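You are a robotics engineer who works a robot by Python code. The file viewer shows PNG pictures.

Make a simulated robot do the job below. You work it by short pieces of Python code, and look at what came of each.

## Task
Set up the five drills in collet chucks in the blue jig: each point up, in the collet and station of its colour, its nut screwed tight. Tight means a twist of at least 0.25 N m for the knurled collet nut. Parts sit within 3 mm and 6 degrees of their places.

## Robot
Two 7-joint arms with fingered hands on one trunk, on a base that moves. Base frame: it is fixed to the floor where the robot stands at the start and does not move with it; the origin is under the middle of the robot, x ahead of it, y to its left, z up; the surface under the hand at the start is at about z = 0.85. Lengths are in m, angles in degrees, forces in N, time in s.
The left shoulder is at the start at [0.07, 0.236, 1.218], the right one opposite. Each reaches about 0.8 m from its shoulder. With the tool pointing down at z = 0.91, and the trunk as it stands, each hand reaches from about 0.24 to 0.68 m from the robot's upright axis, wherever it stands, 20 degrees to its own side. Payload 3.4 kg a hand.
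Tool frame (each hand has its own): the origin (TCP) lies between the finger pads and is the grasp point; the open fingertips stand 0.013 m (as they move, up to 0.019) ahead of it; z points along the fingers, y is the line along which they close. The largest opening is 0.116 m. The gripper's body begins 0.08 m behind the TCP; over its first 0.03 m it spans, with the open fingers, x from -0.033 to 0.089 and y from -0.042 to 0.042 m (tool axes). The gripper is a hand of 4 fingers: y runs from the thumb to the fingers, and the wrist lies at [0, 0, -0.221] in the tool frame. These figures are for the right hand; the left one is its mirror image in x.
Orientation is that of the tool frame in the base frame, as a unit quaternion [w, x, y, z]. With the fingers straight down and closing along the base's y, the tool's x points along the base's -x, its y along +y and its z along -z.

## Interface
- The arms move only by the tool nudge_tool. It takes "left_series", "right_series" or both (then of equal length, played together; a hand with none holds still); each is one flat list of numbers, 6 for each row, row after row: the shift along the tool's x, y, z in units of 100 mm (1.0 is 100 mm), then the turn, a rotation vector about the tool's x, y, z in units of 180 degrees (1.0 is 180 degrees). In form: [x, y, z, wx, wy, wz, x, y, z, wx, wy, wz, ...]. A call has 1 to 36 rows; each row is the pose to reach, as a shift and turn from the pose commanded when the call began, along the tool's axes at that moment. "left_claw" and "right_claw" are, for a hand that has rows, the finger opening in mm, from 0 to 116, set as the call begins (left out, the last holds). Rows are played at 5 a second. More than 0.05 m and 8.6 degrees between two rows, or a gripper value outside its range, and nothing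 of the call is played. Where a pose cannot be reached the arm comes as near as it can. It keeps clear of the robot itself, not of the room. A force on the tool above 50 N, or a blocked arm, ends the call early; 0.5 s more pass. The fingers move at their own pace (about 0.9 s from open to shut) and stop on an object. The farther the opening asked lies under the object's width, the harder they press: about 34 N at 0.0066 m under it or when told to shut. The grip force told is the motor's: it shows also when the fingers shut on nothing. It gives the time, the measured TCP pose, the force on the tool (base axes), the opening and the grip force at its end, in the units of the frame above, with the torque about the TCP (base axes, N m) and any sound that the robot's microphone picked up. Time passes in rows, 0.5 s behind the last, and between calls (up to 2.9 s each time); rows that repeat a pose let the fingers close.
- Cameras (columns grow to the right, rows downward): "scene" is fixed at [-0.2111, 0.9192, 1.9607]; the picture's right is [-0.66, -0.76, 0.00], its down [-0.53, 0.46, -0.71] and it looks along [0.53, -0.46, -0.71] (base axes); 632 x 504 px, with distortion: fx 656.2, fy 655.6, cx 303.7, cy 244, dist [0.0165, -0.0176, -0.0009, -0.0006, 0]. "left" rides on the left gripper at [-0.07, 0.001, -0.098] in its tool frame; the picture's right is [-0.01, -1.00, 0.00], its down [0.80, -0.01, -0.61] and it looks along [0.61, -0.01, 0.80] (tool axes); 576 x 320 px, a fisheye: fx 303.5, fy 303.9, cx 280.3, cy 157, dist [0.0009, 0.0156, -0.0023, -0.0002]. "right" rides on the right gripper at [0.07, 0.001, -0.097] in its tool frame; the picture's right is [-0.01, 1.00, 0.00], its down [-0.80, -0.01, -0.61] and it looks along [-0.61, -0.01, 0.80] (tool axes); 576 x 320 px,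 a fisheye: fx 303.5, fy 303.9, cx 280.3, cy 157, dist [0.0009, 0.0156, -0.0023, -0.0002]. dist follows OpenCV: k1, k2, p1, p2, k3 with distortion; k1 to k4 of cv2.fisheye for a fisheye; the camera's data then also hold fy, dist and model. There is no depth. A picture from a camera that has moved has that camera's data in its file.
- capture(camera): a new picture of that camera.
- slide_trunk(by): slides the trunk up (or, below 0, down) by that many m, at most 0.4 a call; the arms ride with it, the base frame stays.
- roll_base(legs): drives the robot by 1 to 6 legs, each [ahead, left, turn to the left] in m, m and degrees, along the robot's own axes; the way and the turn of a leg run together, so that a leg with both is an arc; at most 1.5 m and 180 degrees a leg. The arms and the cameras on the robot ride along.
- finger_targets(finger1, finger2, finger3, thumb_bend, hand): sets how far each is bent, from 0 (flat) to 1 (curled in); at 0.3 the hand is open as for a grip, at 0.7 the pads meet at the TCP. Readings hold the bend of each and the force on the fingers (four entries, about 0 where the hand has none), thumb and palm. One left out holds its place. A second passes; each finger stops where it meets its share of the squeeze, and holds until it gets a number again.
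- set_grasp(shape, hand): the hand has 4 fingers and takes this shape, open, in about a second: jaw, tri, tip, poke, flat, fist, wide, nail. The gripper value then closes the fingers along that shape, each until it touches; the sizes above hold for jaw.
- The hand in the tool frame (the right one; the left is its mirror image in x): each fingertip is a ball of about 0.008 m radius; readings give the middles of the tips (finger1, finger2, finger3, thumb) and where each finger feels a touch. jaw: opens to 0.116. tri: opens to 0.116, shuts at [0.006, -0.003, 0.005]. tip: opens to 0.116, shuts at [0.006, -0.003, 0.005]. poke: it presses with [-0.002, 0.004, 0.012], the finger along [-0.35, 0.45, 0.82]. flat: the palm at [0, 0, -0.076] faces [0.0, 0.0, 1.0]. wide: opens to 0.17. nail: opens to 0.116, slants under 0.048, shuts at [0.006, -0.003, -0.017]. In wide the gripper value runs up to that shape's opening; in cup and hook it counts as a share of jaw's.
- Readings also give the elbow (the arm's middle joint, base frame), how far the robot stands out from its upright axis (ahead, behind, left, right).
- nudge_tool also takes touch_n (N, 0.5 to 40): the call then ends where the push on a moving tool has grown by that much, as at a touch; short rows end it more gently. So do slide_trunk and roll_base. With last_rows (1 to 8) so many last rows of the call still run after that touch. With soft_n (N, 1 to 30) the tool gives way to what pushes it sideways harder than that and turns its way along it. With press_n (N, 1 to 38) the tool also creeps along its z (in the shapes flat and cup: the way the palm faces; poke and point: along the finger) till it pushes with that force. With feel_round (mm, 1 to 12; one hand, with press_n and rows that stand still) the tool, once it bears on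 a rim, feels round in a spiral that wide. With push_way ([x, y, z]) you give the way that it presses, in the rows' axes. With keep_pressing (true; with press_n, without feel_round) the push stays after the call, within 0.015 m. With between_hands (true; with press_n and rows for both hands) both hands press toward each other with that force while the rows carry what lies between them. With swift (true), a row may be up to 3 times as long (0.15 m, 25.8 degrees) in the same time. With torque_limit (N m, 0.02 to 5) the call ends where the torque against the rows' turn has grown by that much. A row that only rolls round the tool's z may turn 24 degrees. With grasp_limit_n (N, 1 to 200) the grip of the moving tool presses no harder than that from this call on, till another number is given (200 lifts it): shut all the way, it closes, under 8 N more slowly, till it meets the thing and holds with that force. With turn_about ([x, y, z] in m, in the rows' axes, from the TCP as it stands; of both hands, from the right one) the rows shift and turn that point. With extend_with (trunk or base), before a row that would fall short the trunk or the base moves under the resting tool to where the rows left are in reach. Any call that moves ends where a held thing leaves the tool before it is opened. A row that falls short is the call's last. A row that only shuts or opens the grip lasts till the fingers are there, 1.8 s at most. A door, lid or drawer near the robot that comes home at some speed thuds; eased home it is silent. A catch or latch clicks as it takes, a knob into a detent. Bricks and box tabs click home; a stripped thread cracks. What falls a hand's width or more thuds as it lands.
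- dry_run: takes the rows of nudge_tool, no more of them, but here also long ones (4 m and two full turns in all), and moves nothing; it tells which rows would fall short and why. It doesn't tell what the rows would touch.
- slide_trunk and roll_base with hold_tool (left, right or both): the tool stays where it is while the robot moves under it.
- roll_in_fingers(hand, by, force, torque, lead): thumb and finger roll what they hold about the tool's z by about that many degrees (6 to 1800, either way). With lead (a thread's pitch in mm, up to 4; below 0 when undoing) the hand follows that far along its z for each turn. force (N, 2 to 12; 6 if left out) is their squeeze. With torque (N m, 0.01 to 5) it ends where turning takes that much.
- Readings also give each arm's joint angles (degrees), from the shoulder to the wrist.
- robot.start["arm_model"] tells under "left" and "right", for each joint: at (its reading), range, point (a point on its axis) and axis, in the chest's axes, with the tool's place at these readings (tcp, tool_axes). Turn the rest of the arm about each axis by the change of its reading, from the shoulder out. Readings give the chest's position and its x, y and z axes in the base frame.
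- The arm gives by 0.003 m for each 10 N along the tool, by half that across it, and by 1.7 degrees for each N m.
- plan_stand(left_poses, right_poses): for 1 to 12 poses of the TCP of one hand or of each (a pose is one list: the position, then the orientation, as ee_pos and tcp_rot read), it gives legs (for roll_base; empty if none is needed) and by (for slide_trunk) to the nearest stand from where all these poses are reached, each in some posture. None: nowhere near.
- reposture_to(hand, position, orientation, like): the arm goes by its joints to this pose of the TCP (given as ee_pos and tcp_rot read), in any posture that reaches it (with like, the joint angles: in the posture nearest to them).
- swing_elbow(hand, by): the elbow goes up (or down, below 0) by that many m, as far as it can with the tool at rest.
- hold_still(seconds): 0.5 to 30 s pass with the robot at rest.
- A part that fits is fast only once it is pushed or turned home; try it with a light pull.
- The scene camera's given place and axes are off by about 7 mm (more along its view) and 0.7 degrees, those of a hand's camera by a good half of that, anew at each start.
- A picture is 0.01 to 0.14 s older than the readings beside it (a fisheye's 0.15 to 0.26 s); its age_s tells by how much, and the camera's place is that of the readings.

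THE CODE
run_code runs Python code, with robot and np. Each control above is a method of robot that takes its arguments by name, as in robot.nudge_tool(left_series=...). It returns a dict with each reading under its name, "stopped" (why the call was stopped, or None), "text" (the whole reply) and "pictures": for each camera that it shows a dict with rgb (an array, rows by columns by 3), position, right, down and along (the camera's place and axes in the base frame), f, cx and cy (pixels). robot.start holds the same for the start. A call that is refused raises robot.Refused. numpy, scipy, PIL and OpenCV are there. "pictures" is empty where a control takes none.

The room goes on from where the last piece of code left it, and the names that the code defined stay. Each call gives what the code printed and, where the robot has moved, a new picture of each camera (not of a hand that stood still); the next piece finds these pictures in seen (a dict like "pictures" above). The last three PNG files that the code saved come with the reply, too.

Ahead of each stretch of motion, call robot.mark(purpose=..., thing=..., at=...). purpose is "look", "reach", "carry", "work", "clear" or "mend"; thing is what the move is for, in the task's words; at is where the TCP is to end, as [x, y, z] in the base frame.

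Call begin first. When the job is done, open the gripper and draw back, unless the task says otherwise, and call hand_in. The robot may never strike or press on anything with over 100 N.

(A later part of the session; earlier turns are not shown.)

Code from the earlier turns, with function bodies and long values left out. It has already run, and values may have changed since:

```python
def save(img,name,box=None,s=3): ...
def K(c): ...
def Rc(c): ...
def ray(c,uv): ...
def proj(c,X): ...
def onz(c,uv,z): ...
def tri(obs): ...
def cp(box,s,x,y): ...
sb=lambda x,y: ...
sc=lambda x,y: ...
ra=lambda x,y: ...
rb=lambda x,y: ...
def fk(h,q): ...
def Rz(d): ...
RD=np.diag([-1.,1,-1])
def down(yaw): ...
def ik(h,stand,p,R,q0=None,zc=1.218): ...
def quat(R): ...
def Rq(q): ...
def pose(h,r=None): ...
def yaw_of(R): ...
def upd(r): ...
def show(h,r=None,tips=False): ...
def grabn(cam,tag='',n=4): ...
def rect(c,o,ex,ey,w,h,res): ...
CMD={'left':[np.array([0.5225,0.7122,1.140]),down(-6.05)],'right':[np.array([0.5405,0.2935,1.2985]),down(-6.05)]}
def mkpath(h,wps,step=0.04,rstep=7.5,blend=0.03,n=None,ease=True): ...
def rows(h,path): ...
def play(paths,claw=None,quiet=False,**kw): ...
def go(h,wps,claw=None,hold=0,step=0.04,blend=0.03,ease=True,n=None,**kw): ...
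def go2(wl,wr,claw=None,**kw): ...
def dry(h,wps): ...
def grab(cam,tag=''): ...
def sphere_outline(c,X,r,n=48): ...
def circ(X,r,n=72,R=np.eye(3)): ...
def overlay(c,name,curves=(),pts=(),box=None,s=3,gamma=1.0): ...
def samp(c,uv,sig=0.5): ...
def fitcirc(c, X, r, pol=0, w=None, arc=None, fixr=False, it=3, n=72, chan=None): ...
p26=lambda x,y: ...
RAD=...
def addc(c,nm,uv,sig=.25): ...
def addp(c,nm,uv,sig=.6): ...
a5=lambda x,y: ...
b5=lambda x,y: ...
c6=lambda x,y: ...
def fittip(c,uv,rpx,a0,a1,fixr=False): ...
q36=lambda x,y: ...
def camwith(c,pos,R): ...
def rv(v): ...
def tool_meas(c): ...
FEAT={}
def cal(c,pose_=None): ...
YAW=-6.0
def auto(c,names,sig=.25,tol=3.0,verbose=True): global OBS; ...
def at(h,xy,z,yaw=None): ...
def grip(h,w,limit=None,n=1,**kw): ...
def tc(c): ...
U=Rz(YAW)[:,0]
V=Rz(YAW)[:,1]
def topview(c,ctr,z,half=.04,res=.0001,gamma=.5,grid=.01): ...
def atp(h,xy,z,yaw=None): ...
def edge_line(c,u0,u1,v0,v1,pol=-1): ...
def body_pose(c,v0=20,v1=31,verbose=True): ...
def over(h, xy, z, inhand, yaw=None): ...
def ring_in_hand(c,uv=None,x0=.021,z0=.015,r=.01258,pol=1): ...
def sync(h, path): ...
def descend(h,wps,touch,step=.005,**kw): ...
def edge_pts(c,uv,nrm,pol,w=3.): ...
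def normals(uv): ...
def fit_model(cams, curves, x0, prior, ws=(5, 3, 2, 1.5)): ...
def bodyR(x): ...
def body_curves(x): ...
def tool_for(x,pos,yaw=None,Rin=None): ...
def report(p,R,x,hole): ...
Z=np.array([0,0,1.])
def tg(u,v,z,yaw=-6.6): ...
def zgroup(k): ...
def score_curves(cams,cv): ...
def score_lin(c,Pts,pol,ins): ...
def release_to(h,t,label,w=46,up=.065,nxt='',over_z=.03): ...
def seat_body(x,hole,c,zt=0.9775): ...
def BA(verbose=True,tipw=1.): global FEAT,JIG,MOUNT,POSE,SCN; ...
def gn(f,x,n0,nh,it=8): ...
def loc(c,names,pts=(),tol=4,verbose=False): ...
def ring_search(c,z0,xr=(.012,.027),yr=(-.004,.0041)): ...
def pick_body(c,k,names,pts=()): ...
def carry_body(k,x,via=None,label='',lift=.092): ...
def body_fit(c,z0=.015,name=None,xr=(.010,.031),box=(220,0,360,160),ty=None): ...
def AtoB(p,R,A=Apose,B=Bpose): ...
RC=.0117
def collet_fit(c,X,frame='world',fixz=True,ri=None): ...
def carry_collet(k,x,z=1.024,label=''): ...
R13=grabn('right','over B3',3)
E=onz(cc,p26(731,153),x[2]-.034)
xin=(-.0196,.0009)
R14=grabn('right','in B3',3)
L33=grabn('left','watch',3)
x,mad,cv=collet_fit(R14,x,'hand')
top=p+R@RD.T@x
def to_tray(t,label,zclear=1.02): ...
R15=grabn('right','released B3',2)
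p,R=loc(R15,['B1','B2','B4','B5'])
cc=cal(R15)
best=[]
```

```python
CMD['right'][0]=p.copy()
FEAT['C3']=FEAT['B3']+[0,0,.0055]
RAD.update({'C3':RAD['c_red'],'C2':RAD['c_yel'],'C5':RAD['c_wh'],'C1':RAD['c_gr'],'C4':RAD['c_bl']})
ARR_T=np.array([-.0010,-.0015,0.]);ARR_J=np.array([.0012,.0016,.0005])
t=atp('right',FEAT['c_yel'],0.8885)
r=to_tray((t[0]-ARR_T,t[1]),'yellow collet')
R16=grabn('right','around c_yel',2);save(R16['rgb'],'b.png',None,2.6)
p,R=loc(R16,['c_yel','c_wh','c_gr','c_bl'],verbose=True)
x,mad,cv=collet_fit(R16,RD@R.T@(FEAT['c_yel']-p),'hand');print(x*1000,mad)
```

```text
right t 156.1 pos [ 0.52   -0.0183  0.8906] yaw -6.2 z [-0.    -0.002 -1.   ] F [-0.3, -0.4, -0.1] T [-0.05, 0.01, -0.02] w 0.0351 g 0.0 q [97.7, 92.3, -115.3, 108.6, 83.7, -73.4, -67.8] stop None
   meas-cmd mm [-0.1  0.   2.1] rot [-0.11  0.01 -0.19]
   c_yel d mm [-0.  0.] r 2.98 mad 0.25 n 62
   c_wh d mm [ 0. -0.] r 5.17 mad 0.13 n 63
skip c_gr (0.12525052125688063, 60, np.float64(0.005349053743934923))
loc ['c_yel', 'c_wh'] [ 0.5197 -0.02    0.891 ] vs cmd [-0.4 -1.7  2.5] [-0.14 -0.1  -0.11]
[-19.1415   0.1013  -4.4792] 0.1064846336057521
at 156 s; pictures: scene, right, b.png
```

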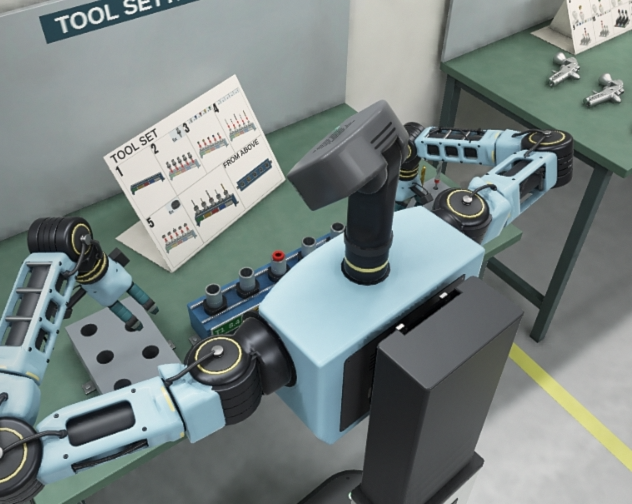

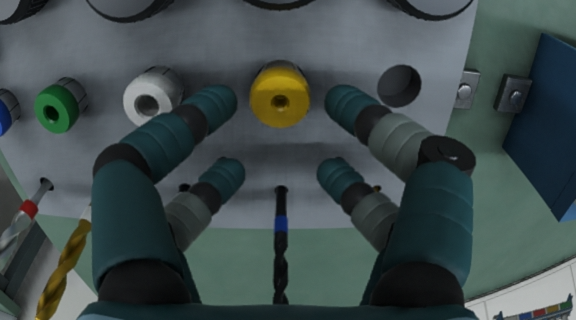

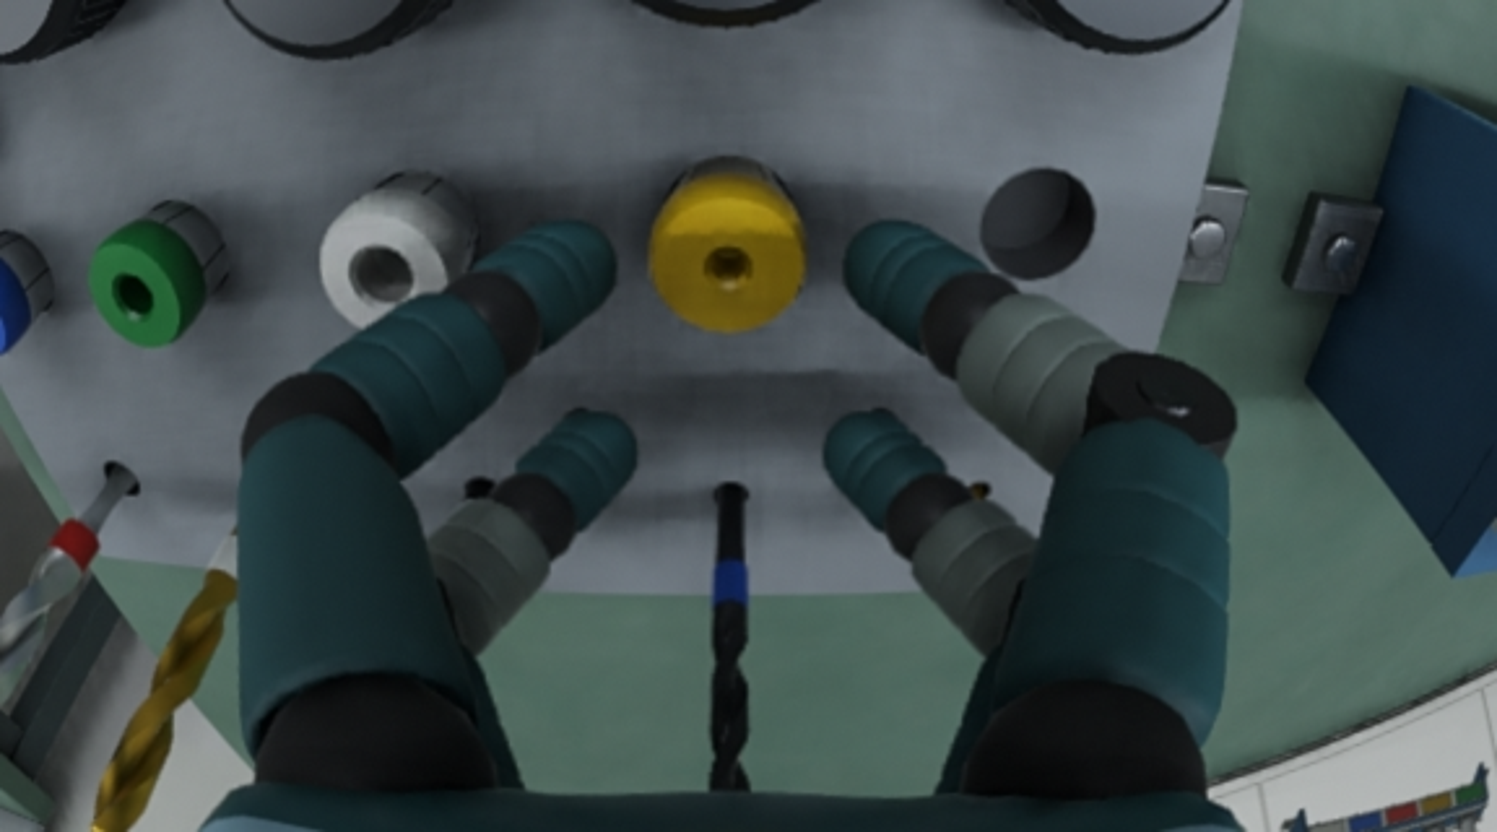

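```python
def close_collet(p,x):
    d=Rz(YAW)@np.r_[x[0]+.019,x[1],x[2]+.0007];assert np.linalg.norm(d)<.007
    CMD['right'][0]=p.copy();R=CMD['right'][1]
    r=play({'right':[(p+d,R)]*9},{'right':0},grasp_limit_n=9,quiet=True);show('right',tips=True)
    assert min(r['right_finger forces'][0],r['right_finger forces'][4])>2.5
    return np.array([-.0195,0,-.0007])
def hover_collet(k,x,label,names):
    r=carry_collet(k,np.array(x[:2])+(Rz(-YAW)@ARR_J)[:2],z=1.026,label=label);assert not r['stopped']
    c=grabn('right','over '+k,3);p,R=loc(c,names)
    x,mad,cv=collet_fit(c,x,'hand');top=p+R@RD.T@x;print(x*1000,mad,(top-FEAT[k])@np.c_[U,V,Z]*1000)
    overlay(c,'a.png',cv+[proj(tc(c),circ(x-[0,0,.034],.0085))],box=(210,10,350,150),s=6,gamma=.7);CMD['right'][0]=p.copy();return x
x=close_collet(p,x)
x=hover_collet('B2',x,'yellow collet to station T2',['B1','B4','B5','C3'])
```

```text
right t 158.6 pos [ 0.5197 -0.0185  0.8852] yaw -6.2 z [ 0.002 -0.002 -1.   ] F [0.2, -0.3, -0.2] T [0.02, -0.02, 0.0] w 0.0137 g 4.9 q [97.3, 92.0, -115.6, 108.4, 83.6, -72.6, -67.6] stop None
   tips [[0.0189, 0.0171, 0.0033], [-0.0189, 0.0064, 0.0051], [-0.0189, -0.0042, 0.005], [0.0189, -0.0182, 0.0041]] ff [6.8, 0.1, 0.0, 0.0, 6.8, 0.0] bend [0.63, 0.71, 0.71, 0.62]
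right t 163.5 pos [0.5696 0.4107 1.0236] yaw -6.2 z [-0.    -0.004 -1.   ] F [-0.8, -0.7, -0.7] T [-0.01, 0.01, -0.01] w 0.0135 g 8.6 q [107.6, 21.7, -102.3, 103.2, 104.6, -81.2, -6.4] stop None
   meas-cmd mm [ 2.1  2.5 -2.4] rot [-0.23  0.01 -0.19]
right t 163.5 pos [0.5696 0.4107 1.0236] yaw -6.2 z [-0.    -0.004 -1.   ] F [-0.8, -0.7, -0.7] T [-0.01, 0.01, -0.01] w 0.0135 g 8.6 q [107.6, 21.7, -102.3, 103.2, 104.6, -81.2, -6.4] stop None
   tips [[0.0189, 0.0171, 0.0033], [-0.0189, 0.0064, 0.0051], [-0.0189, -0.0042, 0.005], [0.0189, -0.0175, 0.0051]] ff [7.0, 0.0, 0.0, 0.0, 7.0, 0.1] bend [0.64, 0.71, 0.71, 0.62]
loc ['B1', 'B4', 'C3'] [0.5681 0.4104 1.0225] vs cmd [ 0.6  2.2 -3.5] [-0.37 -0.15 -0.05]
[-20.7544   0.6733  -0.7   ] 0.11744955870772192 [-1.8689  1.2273 44.3211]
at 163 s; pictures: scene, right, a.png
```

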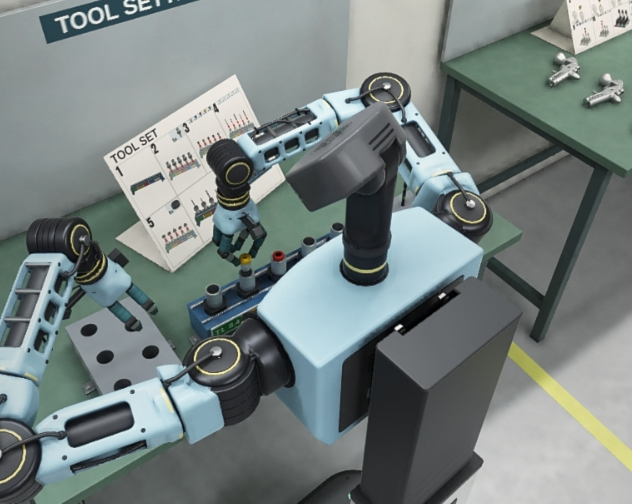

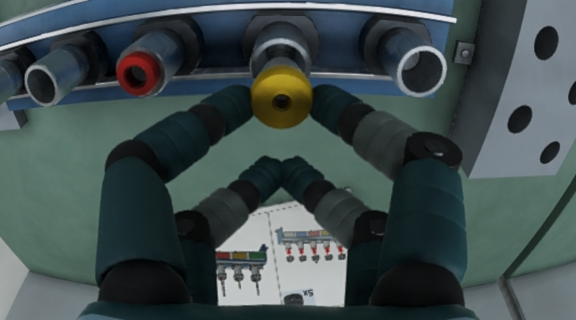

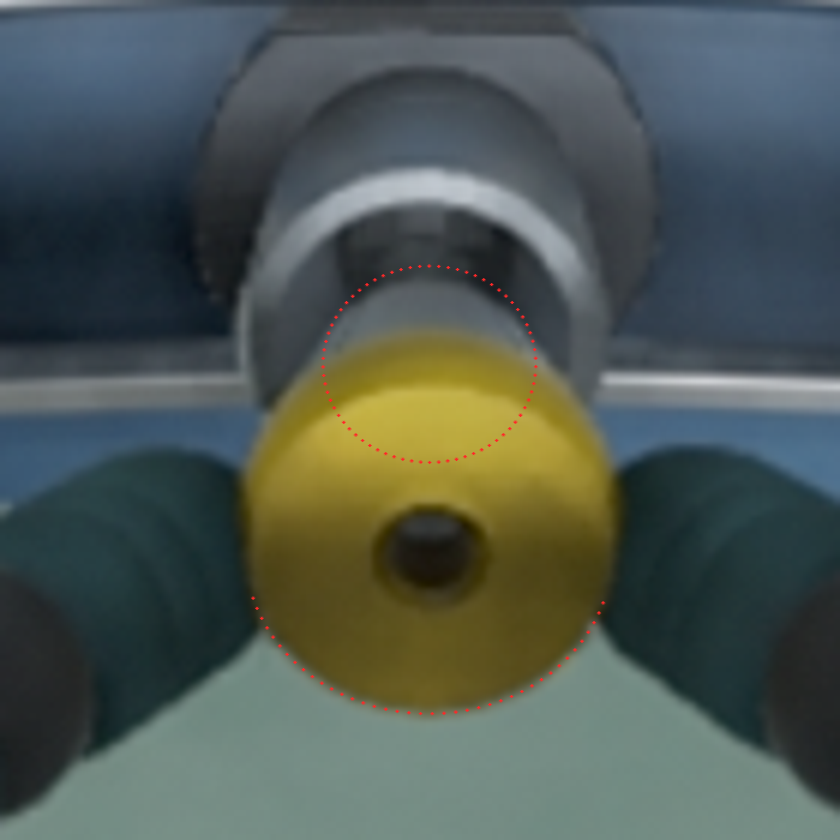

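```python
def put_collet(k,x,label,names):
    xin=(x[0]+.0005,x[1])
    robot.mark(purpose='carry',thing=label,at=list(over('right',FEAT[k],0.987,xin)[0]))
    go('right',[over('right',FEAT[k],1.012,xin),over('right',FEAT[k],0.995,xin)],step=.014,ease=False,blend=.005,quiet=True)
    r=descend('right',[over('right',FEAT[k],0.984,xin)],3,step=.003)
    p,R=CMD['right'];assert p[2]<.992,p
    robot.mark(purpose='clear',thing=label,at=list(p+[0,0,.04]))
    r=play({'right':[(p,R)]*2},{'right':35},quiet=True)
    c=grabn('right','released '+k,2);p,R=loc(c,names);cc=cal(c);best=[]
    for dz in np.arange(.003,.0131,.0005):
        X=FEAT[k]+[0,0,dz];t_=np.radians(np.linspace(-80,70,40));best.append((score_curves([cc],[(0,X+RC*np.c_[np.cos(t_),np.sin(t_),0*t_],0,X)]),dz))
    print('collet top over rim',max(best)[1]);CMD['right'][0]=p.copy()
    overlay(c,'b.png',[proj(cc,circ(FEAT[k]+[0,0,.0055],RC))],box=(210,10,350,150),s=6,gamma=.7);FEAT['C'+k[1]]=FEAT[k]+[0,0,.0055];return max(best)[1]
def around_collet(k,label,names):
    t=atp('right',FEAT[k],0.8872);r=to_tray((t[0]-ARR_T-[0,0,.0012],t[1]),label);assert not r['stopped']
    c=grabn('right','around '+k,2);p,R=loc(c,names)
    x,mad,cv=collet_fit(c,RD@R.T@(FEAT[k]-p),'hand');print(x*1000,mad);overlay(c,'c.png',cv,box=(210,40,350,180),s=6,gamma=.7);return p,x
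dz=put_collet('B2',x,'yellow collet in T2',['B1','B4','C3'])
assert dz<.008
p,x=around_collet('c_wh','white collet',['c_wh','c_gr','c_bl'])
```

```text
right t 166.4 pos [0.5701 0.41   0.9875] yaw -6.2 z [-0.    -0.004 -1.   ] F [0.7, 0.1, 0.8] T [0.03, 0.04, 0.01] w 0.0135 g 8.7 q [103.9, 21.6, -104.7, 103.4, 100.4, -78.0, -5.9] stop None
   meas-cmd mm [0.7 0.9 3.5] rot [-0.23  0.01 -0.19]
loc ['B1', 'B4'] [0.5698 0.4086 0.9857] vs cmd [ 0.5 -0.5  1.7] [-0.36 -0.14 -0.07]
collet top over rim 0.006
right t 172.8 pos [ 0.5145 -0.073   0.8884] yaw -6.2 z [ 0.002 -0.002 -1.   ] F [-0.3, 0.1, 0.1] T [0.01, -0.03, -0.02] w 0.034 g 0.1 q [95.8, 94.4, -113.0, 100.3, 86.2, -73.0, -78.4] stop None
   meas-cmd mm [-0.   0.9  2.4] rot [-0.12 -0.11 -0.19]
loc ['c_wh', 'c_gr', 'c_bl'] [ 0.5141 -0.0753  0.8873] vs cmd [-0.5 -1.4  1.3] [-0.16 -0.16 -0.1 ]
[-18.8859  -0.1988  -0.7337] 0.1451272808727258
at 173 s; pictures: scene, right, b.png, c.png
```

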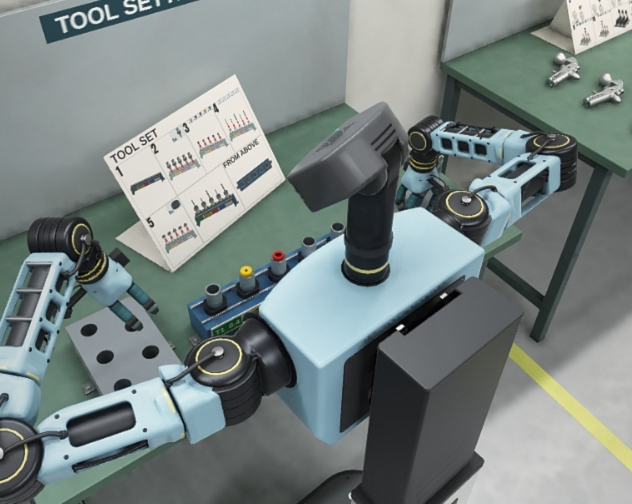

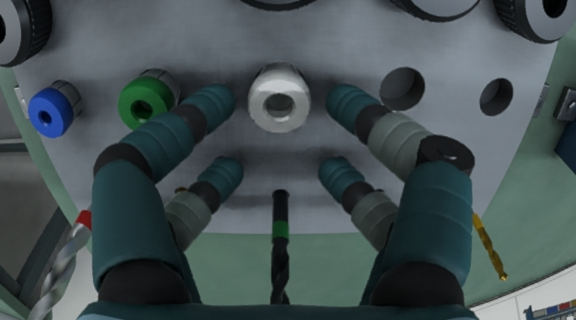

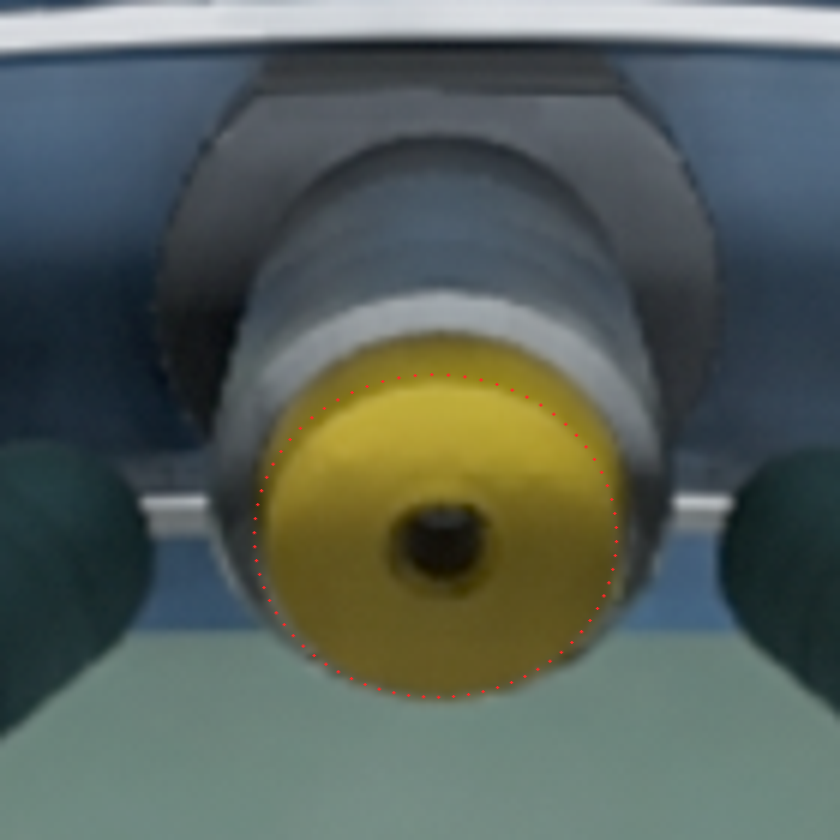

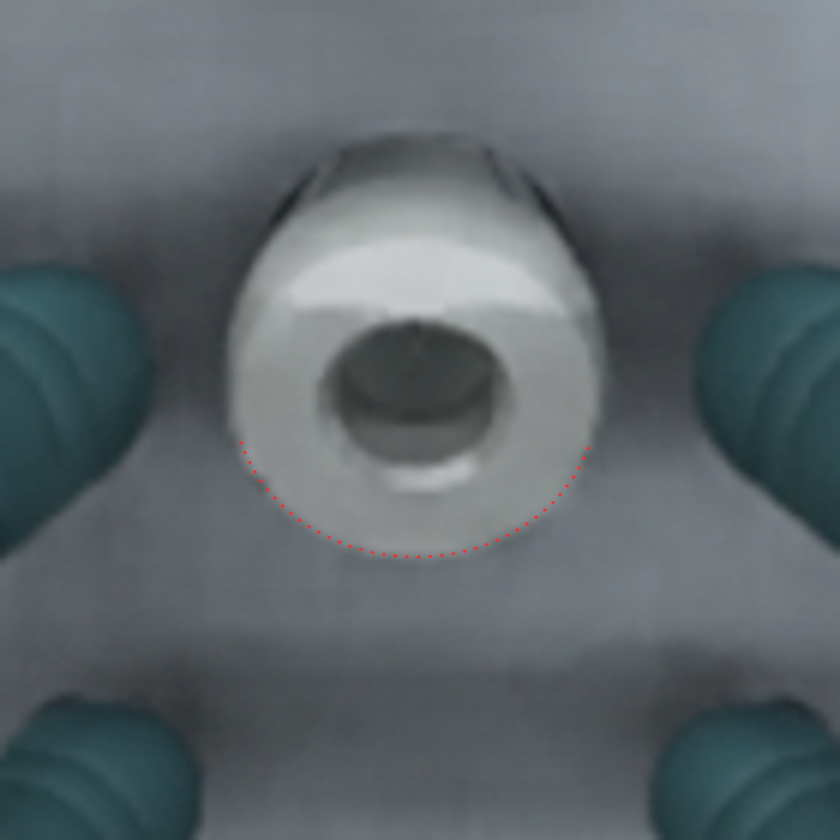

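```python
x=close_collet(p,x)
ARR_J=np.array([.0008,.0013,0])
x=hover_collet('B5',x,'white collet to station T5',['B4','C3','C2','c_gr'])
```

```text
right t 175.1 pos [ 0.5141 -0.0733  0.8863] yaw -6.2 z [ 0.002 -0.002 -1.   ] F [1.0, -0.2, 0.0] T [-0.03, 0.0, -0.01] w 0.0139 g 5.1 q [95.7, 94.5, -113.0, 100.5, 86.1, -73.0, -78.4] stop None
   tips [[0.0188, 0.0179, 0.0055], [-0.0187, 0.0063, 0.0041], [-0.0184, -0.0065, 0.0047], [0.0187, -0.0181, 0.004]] ff [4.6, 0.1, 0.0, 0.1, 5.0, 0.0] bend [0.63, 0.71, 0.71, 0.62]
right t 178.6 pos [0.5452 0.1796 1.0246] yaw -6.2 z [-0.    -0.004 -1.   ] F [0.6, 1.2, 0.2] T [0.0, 0.02, -0.01] w 0.013 g 8.6 q [103.9, 69.2, -98.4, 123.5, 96.4, -91.2, -31.1] stop None
   meas-cmd mm [ 1.   4.  -1.4] rot [-0.23  0.01 -0.19]
right t 178.6 pos [0.5452 0.1796 1.0246] yaw -6.2 z [-0.    -0.004 -1.   ] F [0.6, 1.2, 0.2] T [0.0, 0.02, -0.01] w 0.013 g 8.6 q [103.9, 69.2, -98.4, 123.5, 96.4, -91.2, -31.1] stop None
   tips [[0.0196, 0.0174, 0.0043], [-0.0187, 0.0063, 0.0041], [-0.0194, -0.0045, 0.0037], [0.0187, -0.0181, 0.004]] ff [7.9, 0.0, 0.0, 0.0, 7.9, 0.1] bend [0.64, 0.71, 0.71, 0.63]
loc ['B4', 'C3'] [0.5452 0.178  1.0229] vs cmd [ 1.   2.3 -3.1] [-0.22 -0.21 -0.13]
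[-20.6006   0.4154  -0.7   ] 0.1988124210919157 [-1.0158  1.4963 44.7385]
at 179 s; pictures: scene, right, a.png
```

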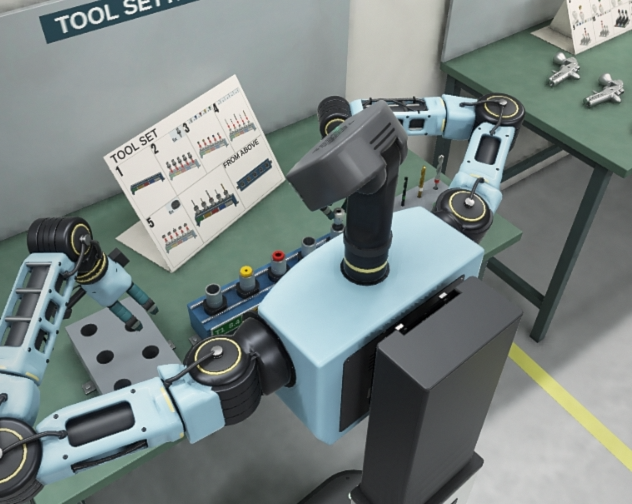

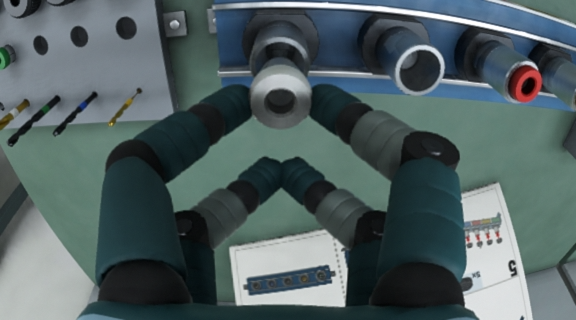

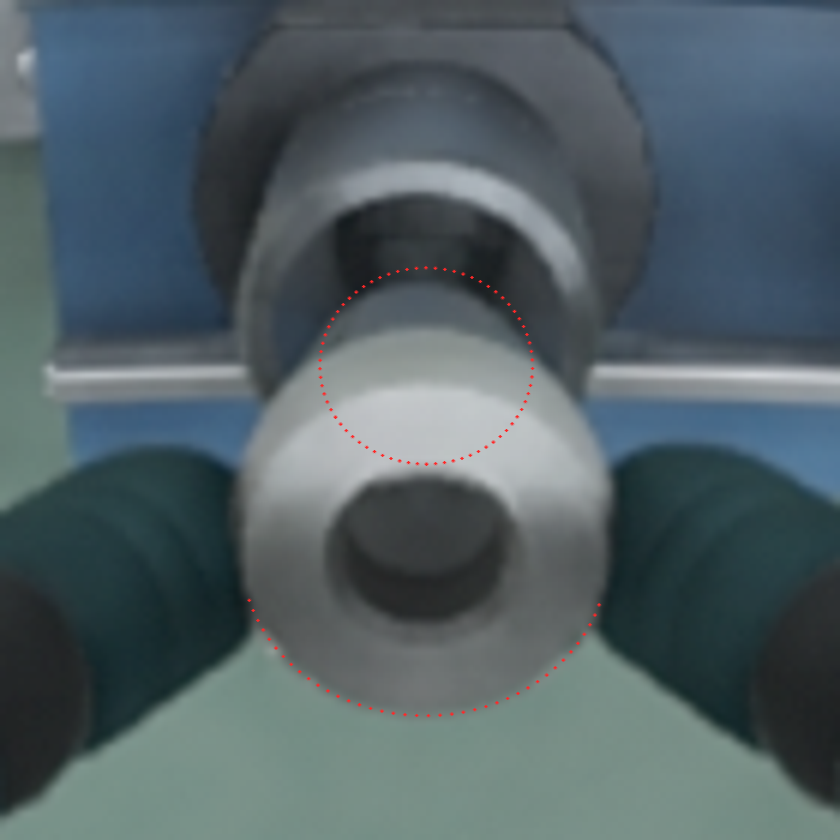

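```python
dz=put_collet('B5',x,'white collet in T5',['B4','C3'])
assert dz<.008
p,x=around_collet('c_gr','green collet',['c_gr','c_bl'])
```

```text
right t 181.3 pos [0.5464 0.1779 0.9888] yaw -6.2 z [ 0.002 -0.002 -1.   ] F [0.2, -0.3, -0.2] T [0.01, 0.0, -0.01] w 0.0138 g 9.4 q [99.5, 69.8, -100.4, 123.8, 91.7, -87.0, -31.4] stop stopped in row 4 (right hand): the force on the tool changed by as much as was asked; the commanded pose now lies on the row's line, as far along as the tool got
   meas-cmd mm [0.9 1.4 4.8] rot [-0.12 -0.11 -0.19]
loc ['B4'] [0.5447 0.1754 0.9897] vs cmd [-0.9 -1.1  0.9] [-0.17 -0.12 -0.07]
collet top over rim 0.006500000000000001
right t 186.1 pos [ 0.5079 -0.1298  0.8856] yaw -6.2 z [ 0.002 -0.002 -1.   ] F [-0.1, 0.6, 0.5] T [0.0, 0.01, -0.01] w 0.0358 g 0.0 q [86.4, 94.3, -104.4, 89.8, 90.2, -71.9, -89.5] stop None
   meas-cmd mm [-0.9  0.4 -0.4] rot [-0.12 -0.11 -0.19]
loc ['c_gr', 'c_bl'] [ 0.5082 -0.1312  0.8859] vs cmd [-0.5 -0.9 -0.1] [-0.22 -0.08 -0.08]
[-18.8454  -0.3903   0.6923] 0.1948117604617997
at 186 s; pictures: scene, right, b.png, c.png
```

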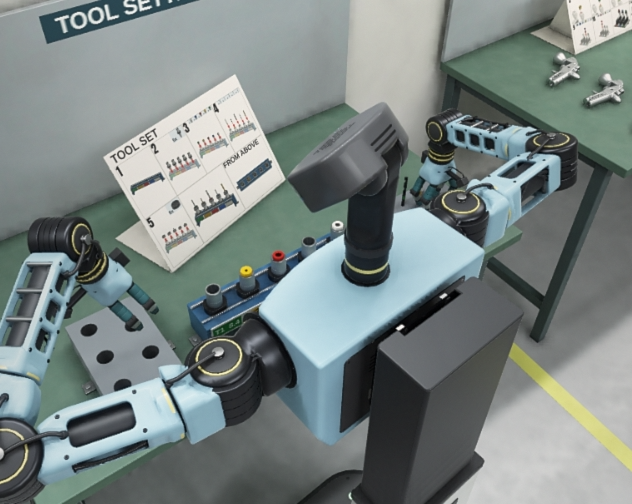

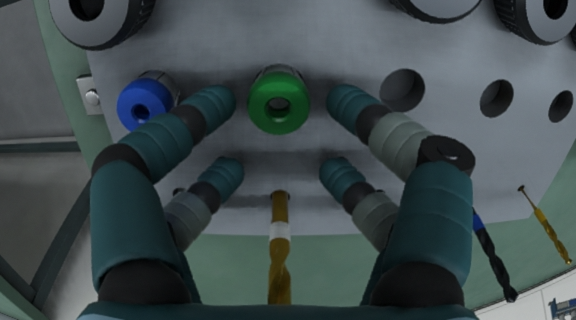

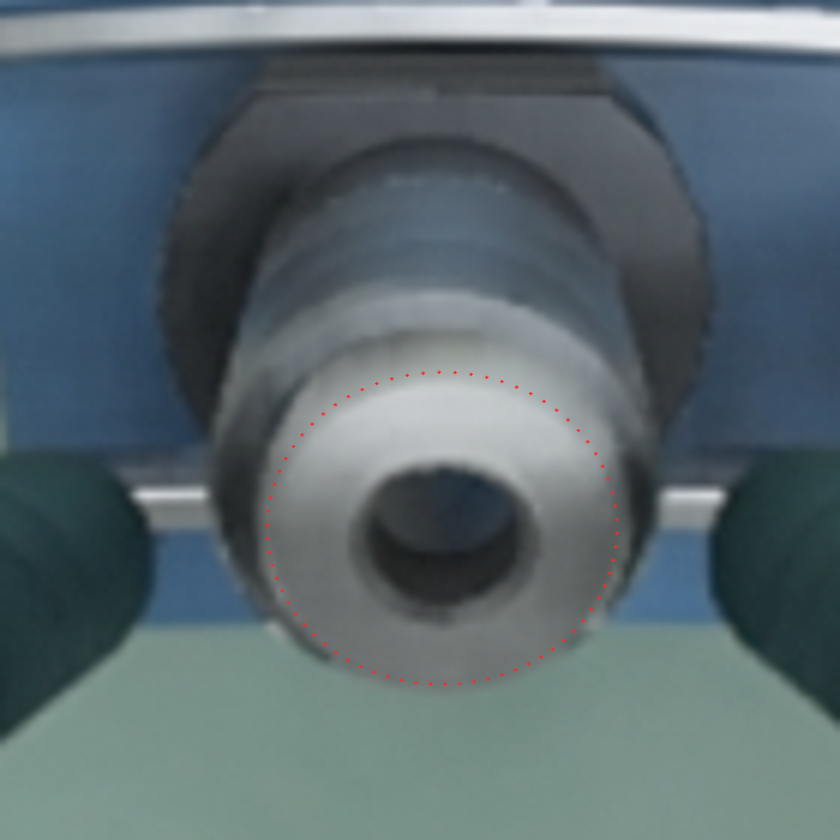

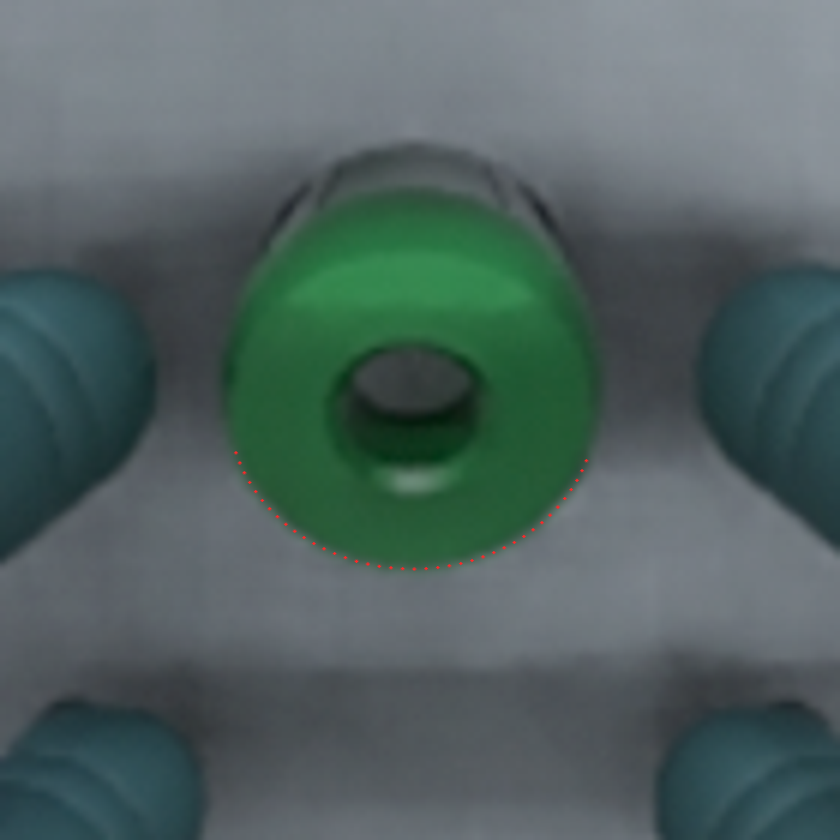

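```python
def hover_collet(k,x,label,names):
    r=carry_collet(k,np.array(x[:2])+(Rz(-YAW)@ARR_J)[:2],z=1.031,label=label);assert not r['stopped']
    c=grabn('right','over '+k,3);p,R=loc(c,names)
    x,mad,cv=collet_fit(c,x,'hand');top=p+R@RD.T@x;print(x*1000,mad,(top-FEAT[k])@np.c_[U,V,Z]*1000)
    overlay(c,'a.png',cv+[proj(tc(c),circ(x-[0,0,.034],.0085))],box=(210,10,350,150),s=6,gamma=.7);CMD['right'][0]=p.copy();return x
ARR_J=np.array([.0007,.0022,0])
x=close_collet(p,x)
x=hover_collet('B1',x,'green collet to station T1',['C3','C2','k1','k2','k4','k5'])
```

```text
right t 188.4 pos [ 0.5078 -0.129   0.8868] yaw -6.2 z [ 0.002 -0.002 -1.   ] F [0.7, 0.4, -0.8] T [0.05, -0.03, 0.04] w 0.0156 g 4.3 q [86.5, 94.3, -104.2, 89.9, 90.2, -72.0, -89.5] stop None
   tips [[0.0188, 0.0172, 0.0041], [-0.019, 0.0055, 0.0033], [-0.0192, -0.0061, 0.0039], [0.0183, -0.0197, 0.0039]] ff [4.6, 0.0, 0.0, 0.1, 4.5, 0.1] bend [0.64, 0.71, 0.71, 0.61]
right t 195.2 pos [0.5765 0.4871 1.0292] yaw -6.2 z [-0.    -0.004 -1.   ] F [-0.9, -0.5, -0.7] T [0.0, 0.02, 0.03] w 0.0149 g 8.8 q [96.7, 7.2, -89.5, 88.4, 96.3, -91.6, -3.7] stop None
   meas-cmd mm [ 0.9  1.8 -1.8] rot [-0.23  0.01 -0.19]
right t 195.2 pos [0.5765 0.4871 1.0292] yaw -6.2 z [-0.    -0.004 -1.   ] F [-0.9, -0.5, -0.7] T [0.0, 0.02, 0.03] w 0.0149 g 8.8 q [96.7, 7.2, -89.5, 88.4, 96.3, -91.6, -3.7] stop None
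   tips [[0.019, 0.0165, 0.0036], [-0.019, 0.0055, 0.0033], [-0.0192, -0.0061, 0.0039], [0.0189, -0.0185, 0.0042]] ff [7.3, 0.1, 0.0, 0.0, 7.3, 0.0] bend [0.65, 0.71, 0.71, 0.62]
loc ['C3', 'C2', 'k1', 'k2', 'k4', 'k5'] [0.5771 0.4877 1.0276] vs cmd [ 1.4  2.4 -3.4] [-0.17 -0.13 -0.06]
[-21.2016  -0.6465  -0.7   ] 0.11488026322430686 [-1.0019 -0.3691 49.4714]
at 195 s; pictures: scene, right, a.png
```

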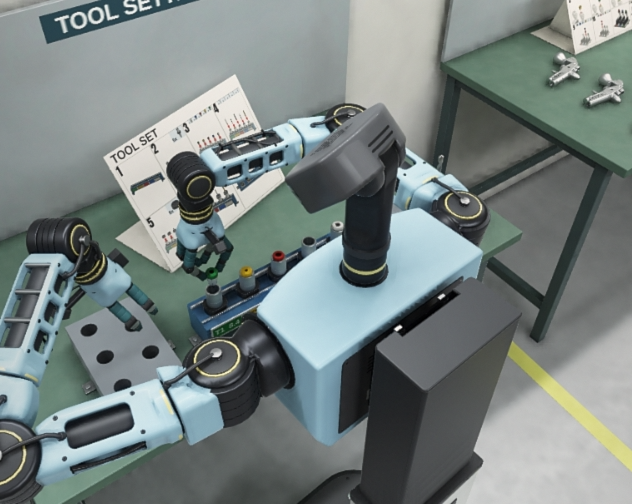

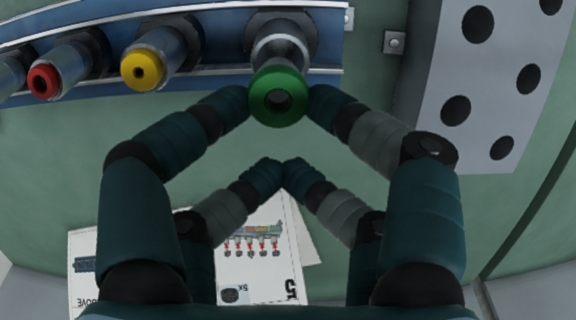

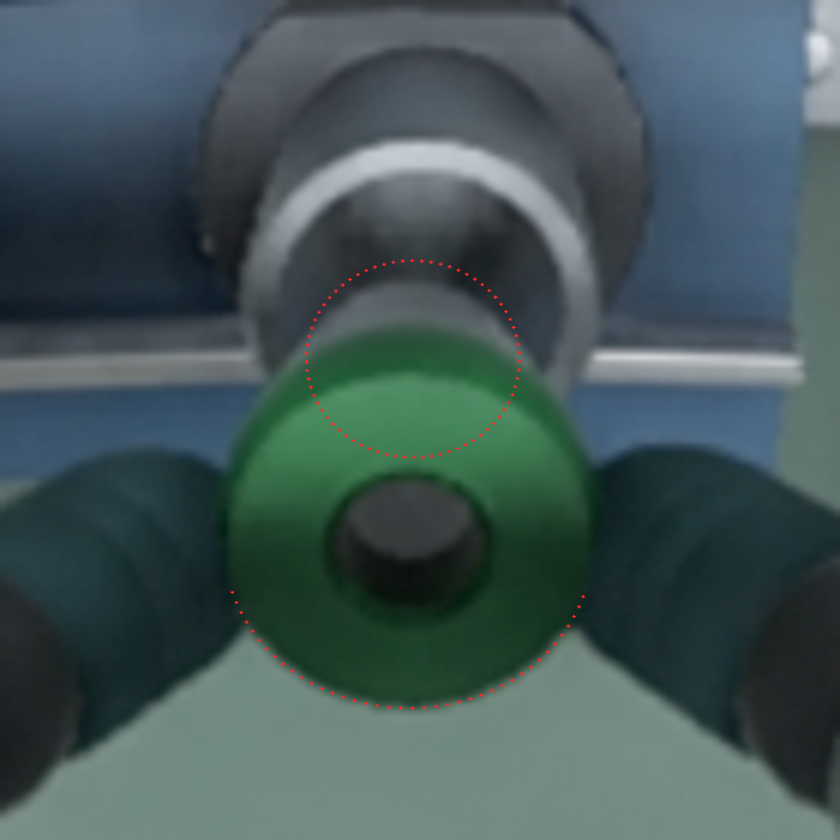

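```python
dz=put_collet('B1',x+[.0004,0,0],'green collet in T1',['C3','C2','k1','k2','k4','k5'])
assert dz<.008
p,x=around_collet('c_bl','blue collet',['c_bl'])
```

```text
right t 197.9 pos [0.5763 0.4878 0.9883] yaw -6.2 z [ 0.002 -0.002 -1.   ] F [1.2, 1.0, 0.3] T [0.04, -0.01, -0.03] w 0.0151 g 9.5 q [94.3, 7.2, -93.5, 88.8, 94.2, -87.2, -3.6] stop stopped in row 4 (right hand): the force on the tool changed by as much as was asked; the commanded pose now lies on the row's line, as far along as the tool got
   meas-cmd mm [-0.9 -0.3  4.3] rot [-0.12 -0.11 -0.19]
loc ['C2', 'k1', 'k2', 'k4'] [0.577  0.4867 0.9885] vs cmd [-0.2 -1.4  0.2] [-0.26 -0.11 -0.06]
collet top over rim 0.006
right t 205.5 pos [ 0.5024 -0.1852  0.8876] yaw -6.2 z [ 0.002 -0.002 -1.   ] F [-0.9, 0.5, -0.1] T [0.0, 0.0, -0.01] w 0.0355 g 0.1 q [75.3, 92.2, -93.3, 76.9, 94.6, -72.4, -101.0] stop None
   meas-cmd mm [-0.8  0.8  1.6] rot [-0.12 -0.11 -0.19]
loc [] [ 0.5036 -0.1851  0.8881] vs cmd [0.4 0.9 2.1] [-0.2  -0.06 -0.06]
[-18.8145   0.8484  -1.5734] 0.15186000407257
at 205 s; pictures: scene, right, b.png, c.png
```

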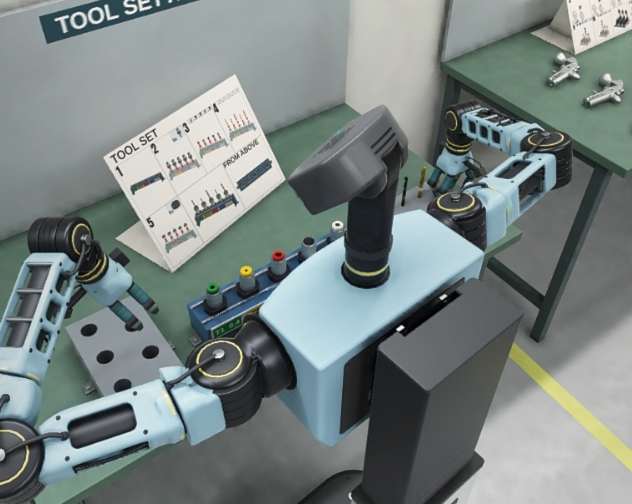

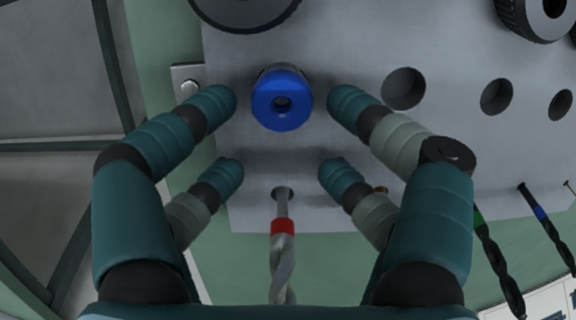

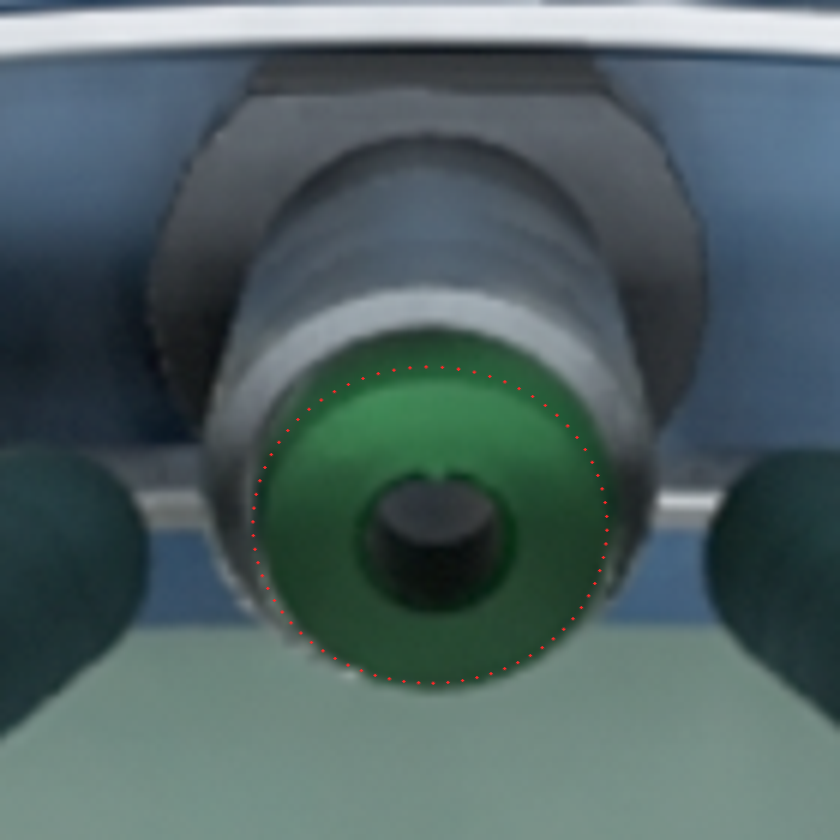

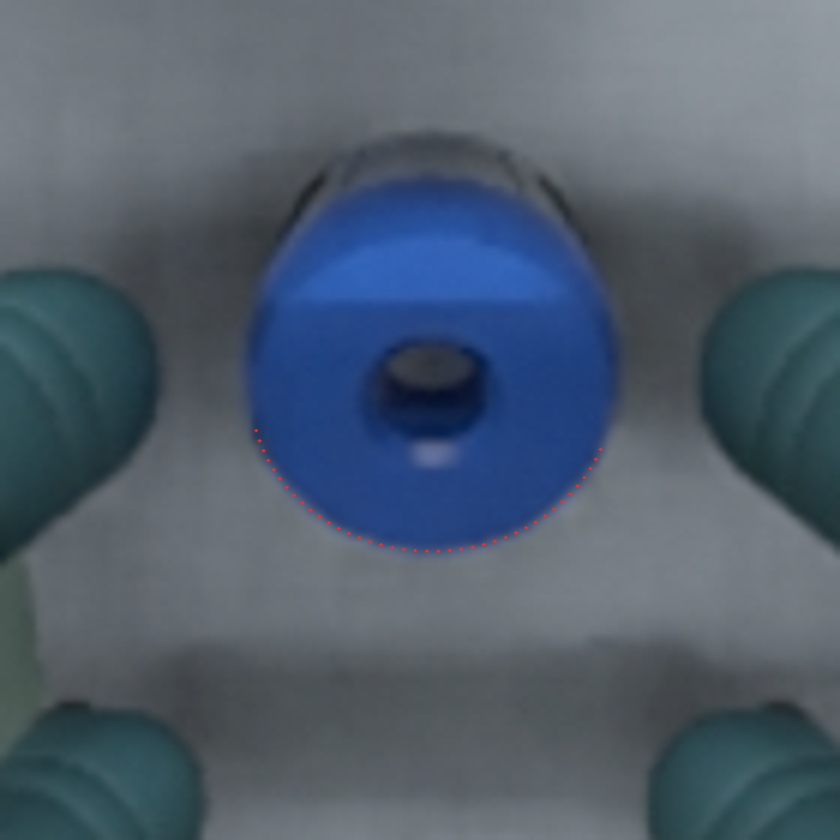

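```python
p=FEAT['c_bl']-down(YAW)@RD.T@x;print(p)
x=close_collet(p,x-[.0004,0,0])
x=hover_collet('B4',x,'blue collet to station T4',['C3','C2','C5','C1'])
```

```text
[ 0.5019 -0.1883  0.8881]
right t 207.9 pos [ 0.5032 -0.1843  0.8889] yaw -6.2 z [ 0.002 -0.002 -1.   ] F [-0.5, 1.1, -0.3] T [-0.03, 0.02, 0.04] w 0.0167 g 0.0 q [75.3, 92.4, -93.3, 77.2, 94.6, -72.4, -100.9] stop None
   tips [[0.0189, 0.0195, 0.0051], [-0.019, 0.0047, 0.0045], [-0.0189, -0.009, 0.0049], [0.0182, -0.0212, 0.0038]] ff [0.0, 0.1, 0.0, 0.1, 0.2, 0.0] bend [0.62, 0.71, 0.69, 0.6]
Traceback (most recent call last):
  File "code86", line 3, in <module>
    x=close_collet(p,x-[.0004,0,0])
  File "code80", line 6, in close_collet
    assert min(r['right_finger forces'][0],r['right_finger forces'][4])>2.5
           ^^^^^^^^^^^^^^^^^^^^^^^^^^^^^^^^^^^^^^^^^^^^^^^^^^^^^^^^^^^^^^^^
AssertionError
at 208 s; pictures: scene, right
```

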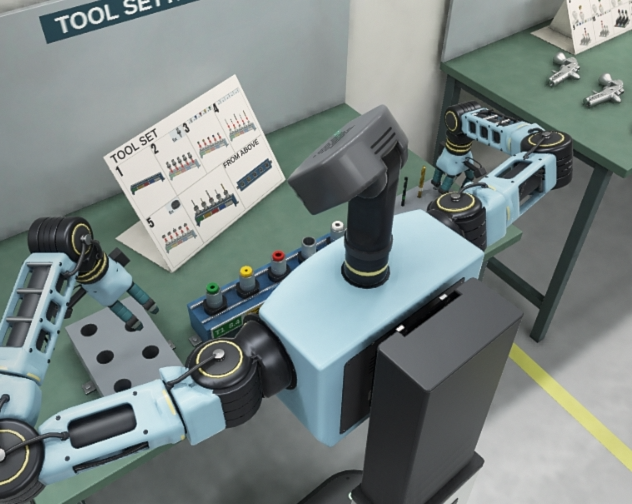

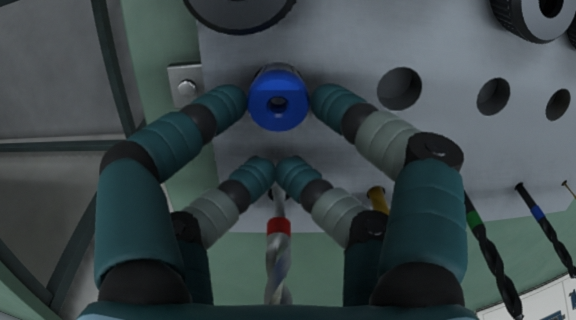

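```python
p,R=CMD['right'];r=play({'right':[(p-[0,0,.001],R)]*3});show('right',tips=True)
assert min(r['right_finger forces'][0],r['right_finger forces'][4])>2.5
x=np.array([-.0195,0,-.0007])
x=hover_collet('B4',x,'blue collet to station T4',['C3','C2','C5','C1'])
```

```text
right t 209.5 pos [ 0.5023 -0.1844  0.8857] yaw -6.2 z [-0.    -0.002 -1.   ] F [0.3, -0.1, 1.7] T [0.02, 0.02, 0.04] w 0.0137 g 5.0 q [75.2, 92.2, -93.4, 77.0, 94.7, -72.3, -101.0] stop None
   meas-cmd mm [ 0.5  3.  -0.5] rot [-0.11  0.01 -0.19]
right t 209.5 pos [ 0.5023 -0.1844  0.8857] yaw -6.2 z [-0.    -0.002 -1.   ] F [0.3, -0.1, 1.7] T [0.02, 0.02, 0.04] w 0.0137 g 5.0 q [75.2, 92.2, -93.4, 77.0, 94.7, -72.3, -101.0] stop None
   tips [[0.0191, 0.0164, 0.0049], [-0.0186, 0.0039, 0.0051], [-0.0183, -0.0077, 0.0039], [0.0175, -0.0187, 0.004]] ff [3.8, 0.1, 0.0, 0.1, 4.1, 0.0] bend [0.64, 0.71, 0.7, 0.61]
right t 215.0 pos [0.5524 0.2548 1.0294] yaw -6.2 z [-0.    -0.004 -1.   ] F [-0.7, 0.4, -0.6] T [0.0, 0.0, 0.02] w 0.0129 g 9.6 q [86.7, 54.2, -77.7, 120.9, 93.1, -99.3, -18.3] stop None
   meas-cmd mm [ 0.2  2.7 -1.6] rot [-0.23  0.01 -0.19]
right t 215.0 pos [0.5524 0.2548 1.0294] yaw -6.2 z [-0.    -0.004 -1.   ] F [-0.7, 0.4, -0.6] T [0.0, 0.0, 0.02] w 0.0129 g 9.6 q [86.7, 54.2, -77.7, 120.9, 93.1, -99.3, -18.3] stop None
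   tips [[0.0191, 0.0164, 0.0049], [-0.0186, 0.0039, 0.0051], [-0.0183, -0.0077, 0.0039], [0.018, -0.0182, 0.004]] ff [6.9, 0.1, 0.0, 0.0, 6.9, 0.0] bend [0.64, 0.72, 0.7, 0.62]
loc ['C3', 'C2', 'C5'] [0.5519 0.2542 1.0298] vs cmd [-0.3  2.1 -1.2] [-0.17 -0.12 -0.08]
[-21.0796  -0.181   -0.7   ] 0.10333431559217969 [-2.5712 -0.3177 51.7026]
at 215 s; pictures: scene, right, a.png
```

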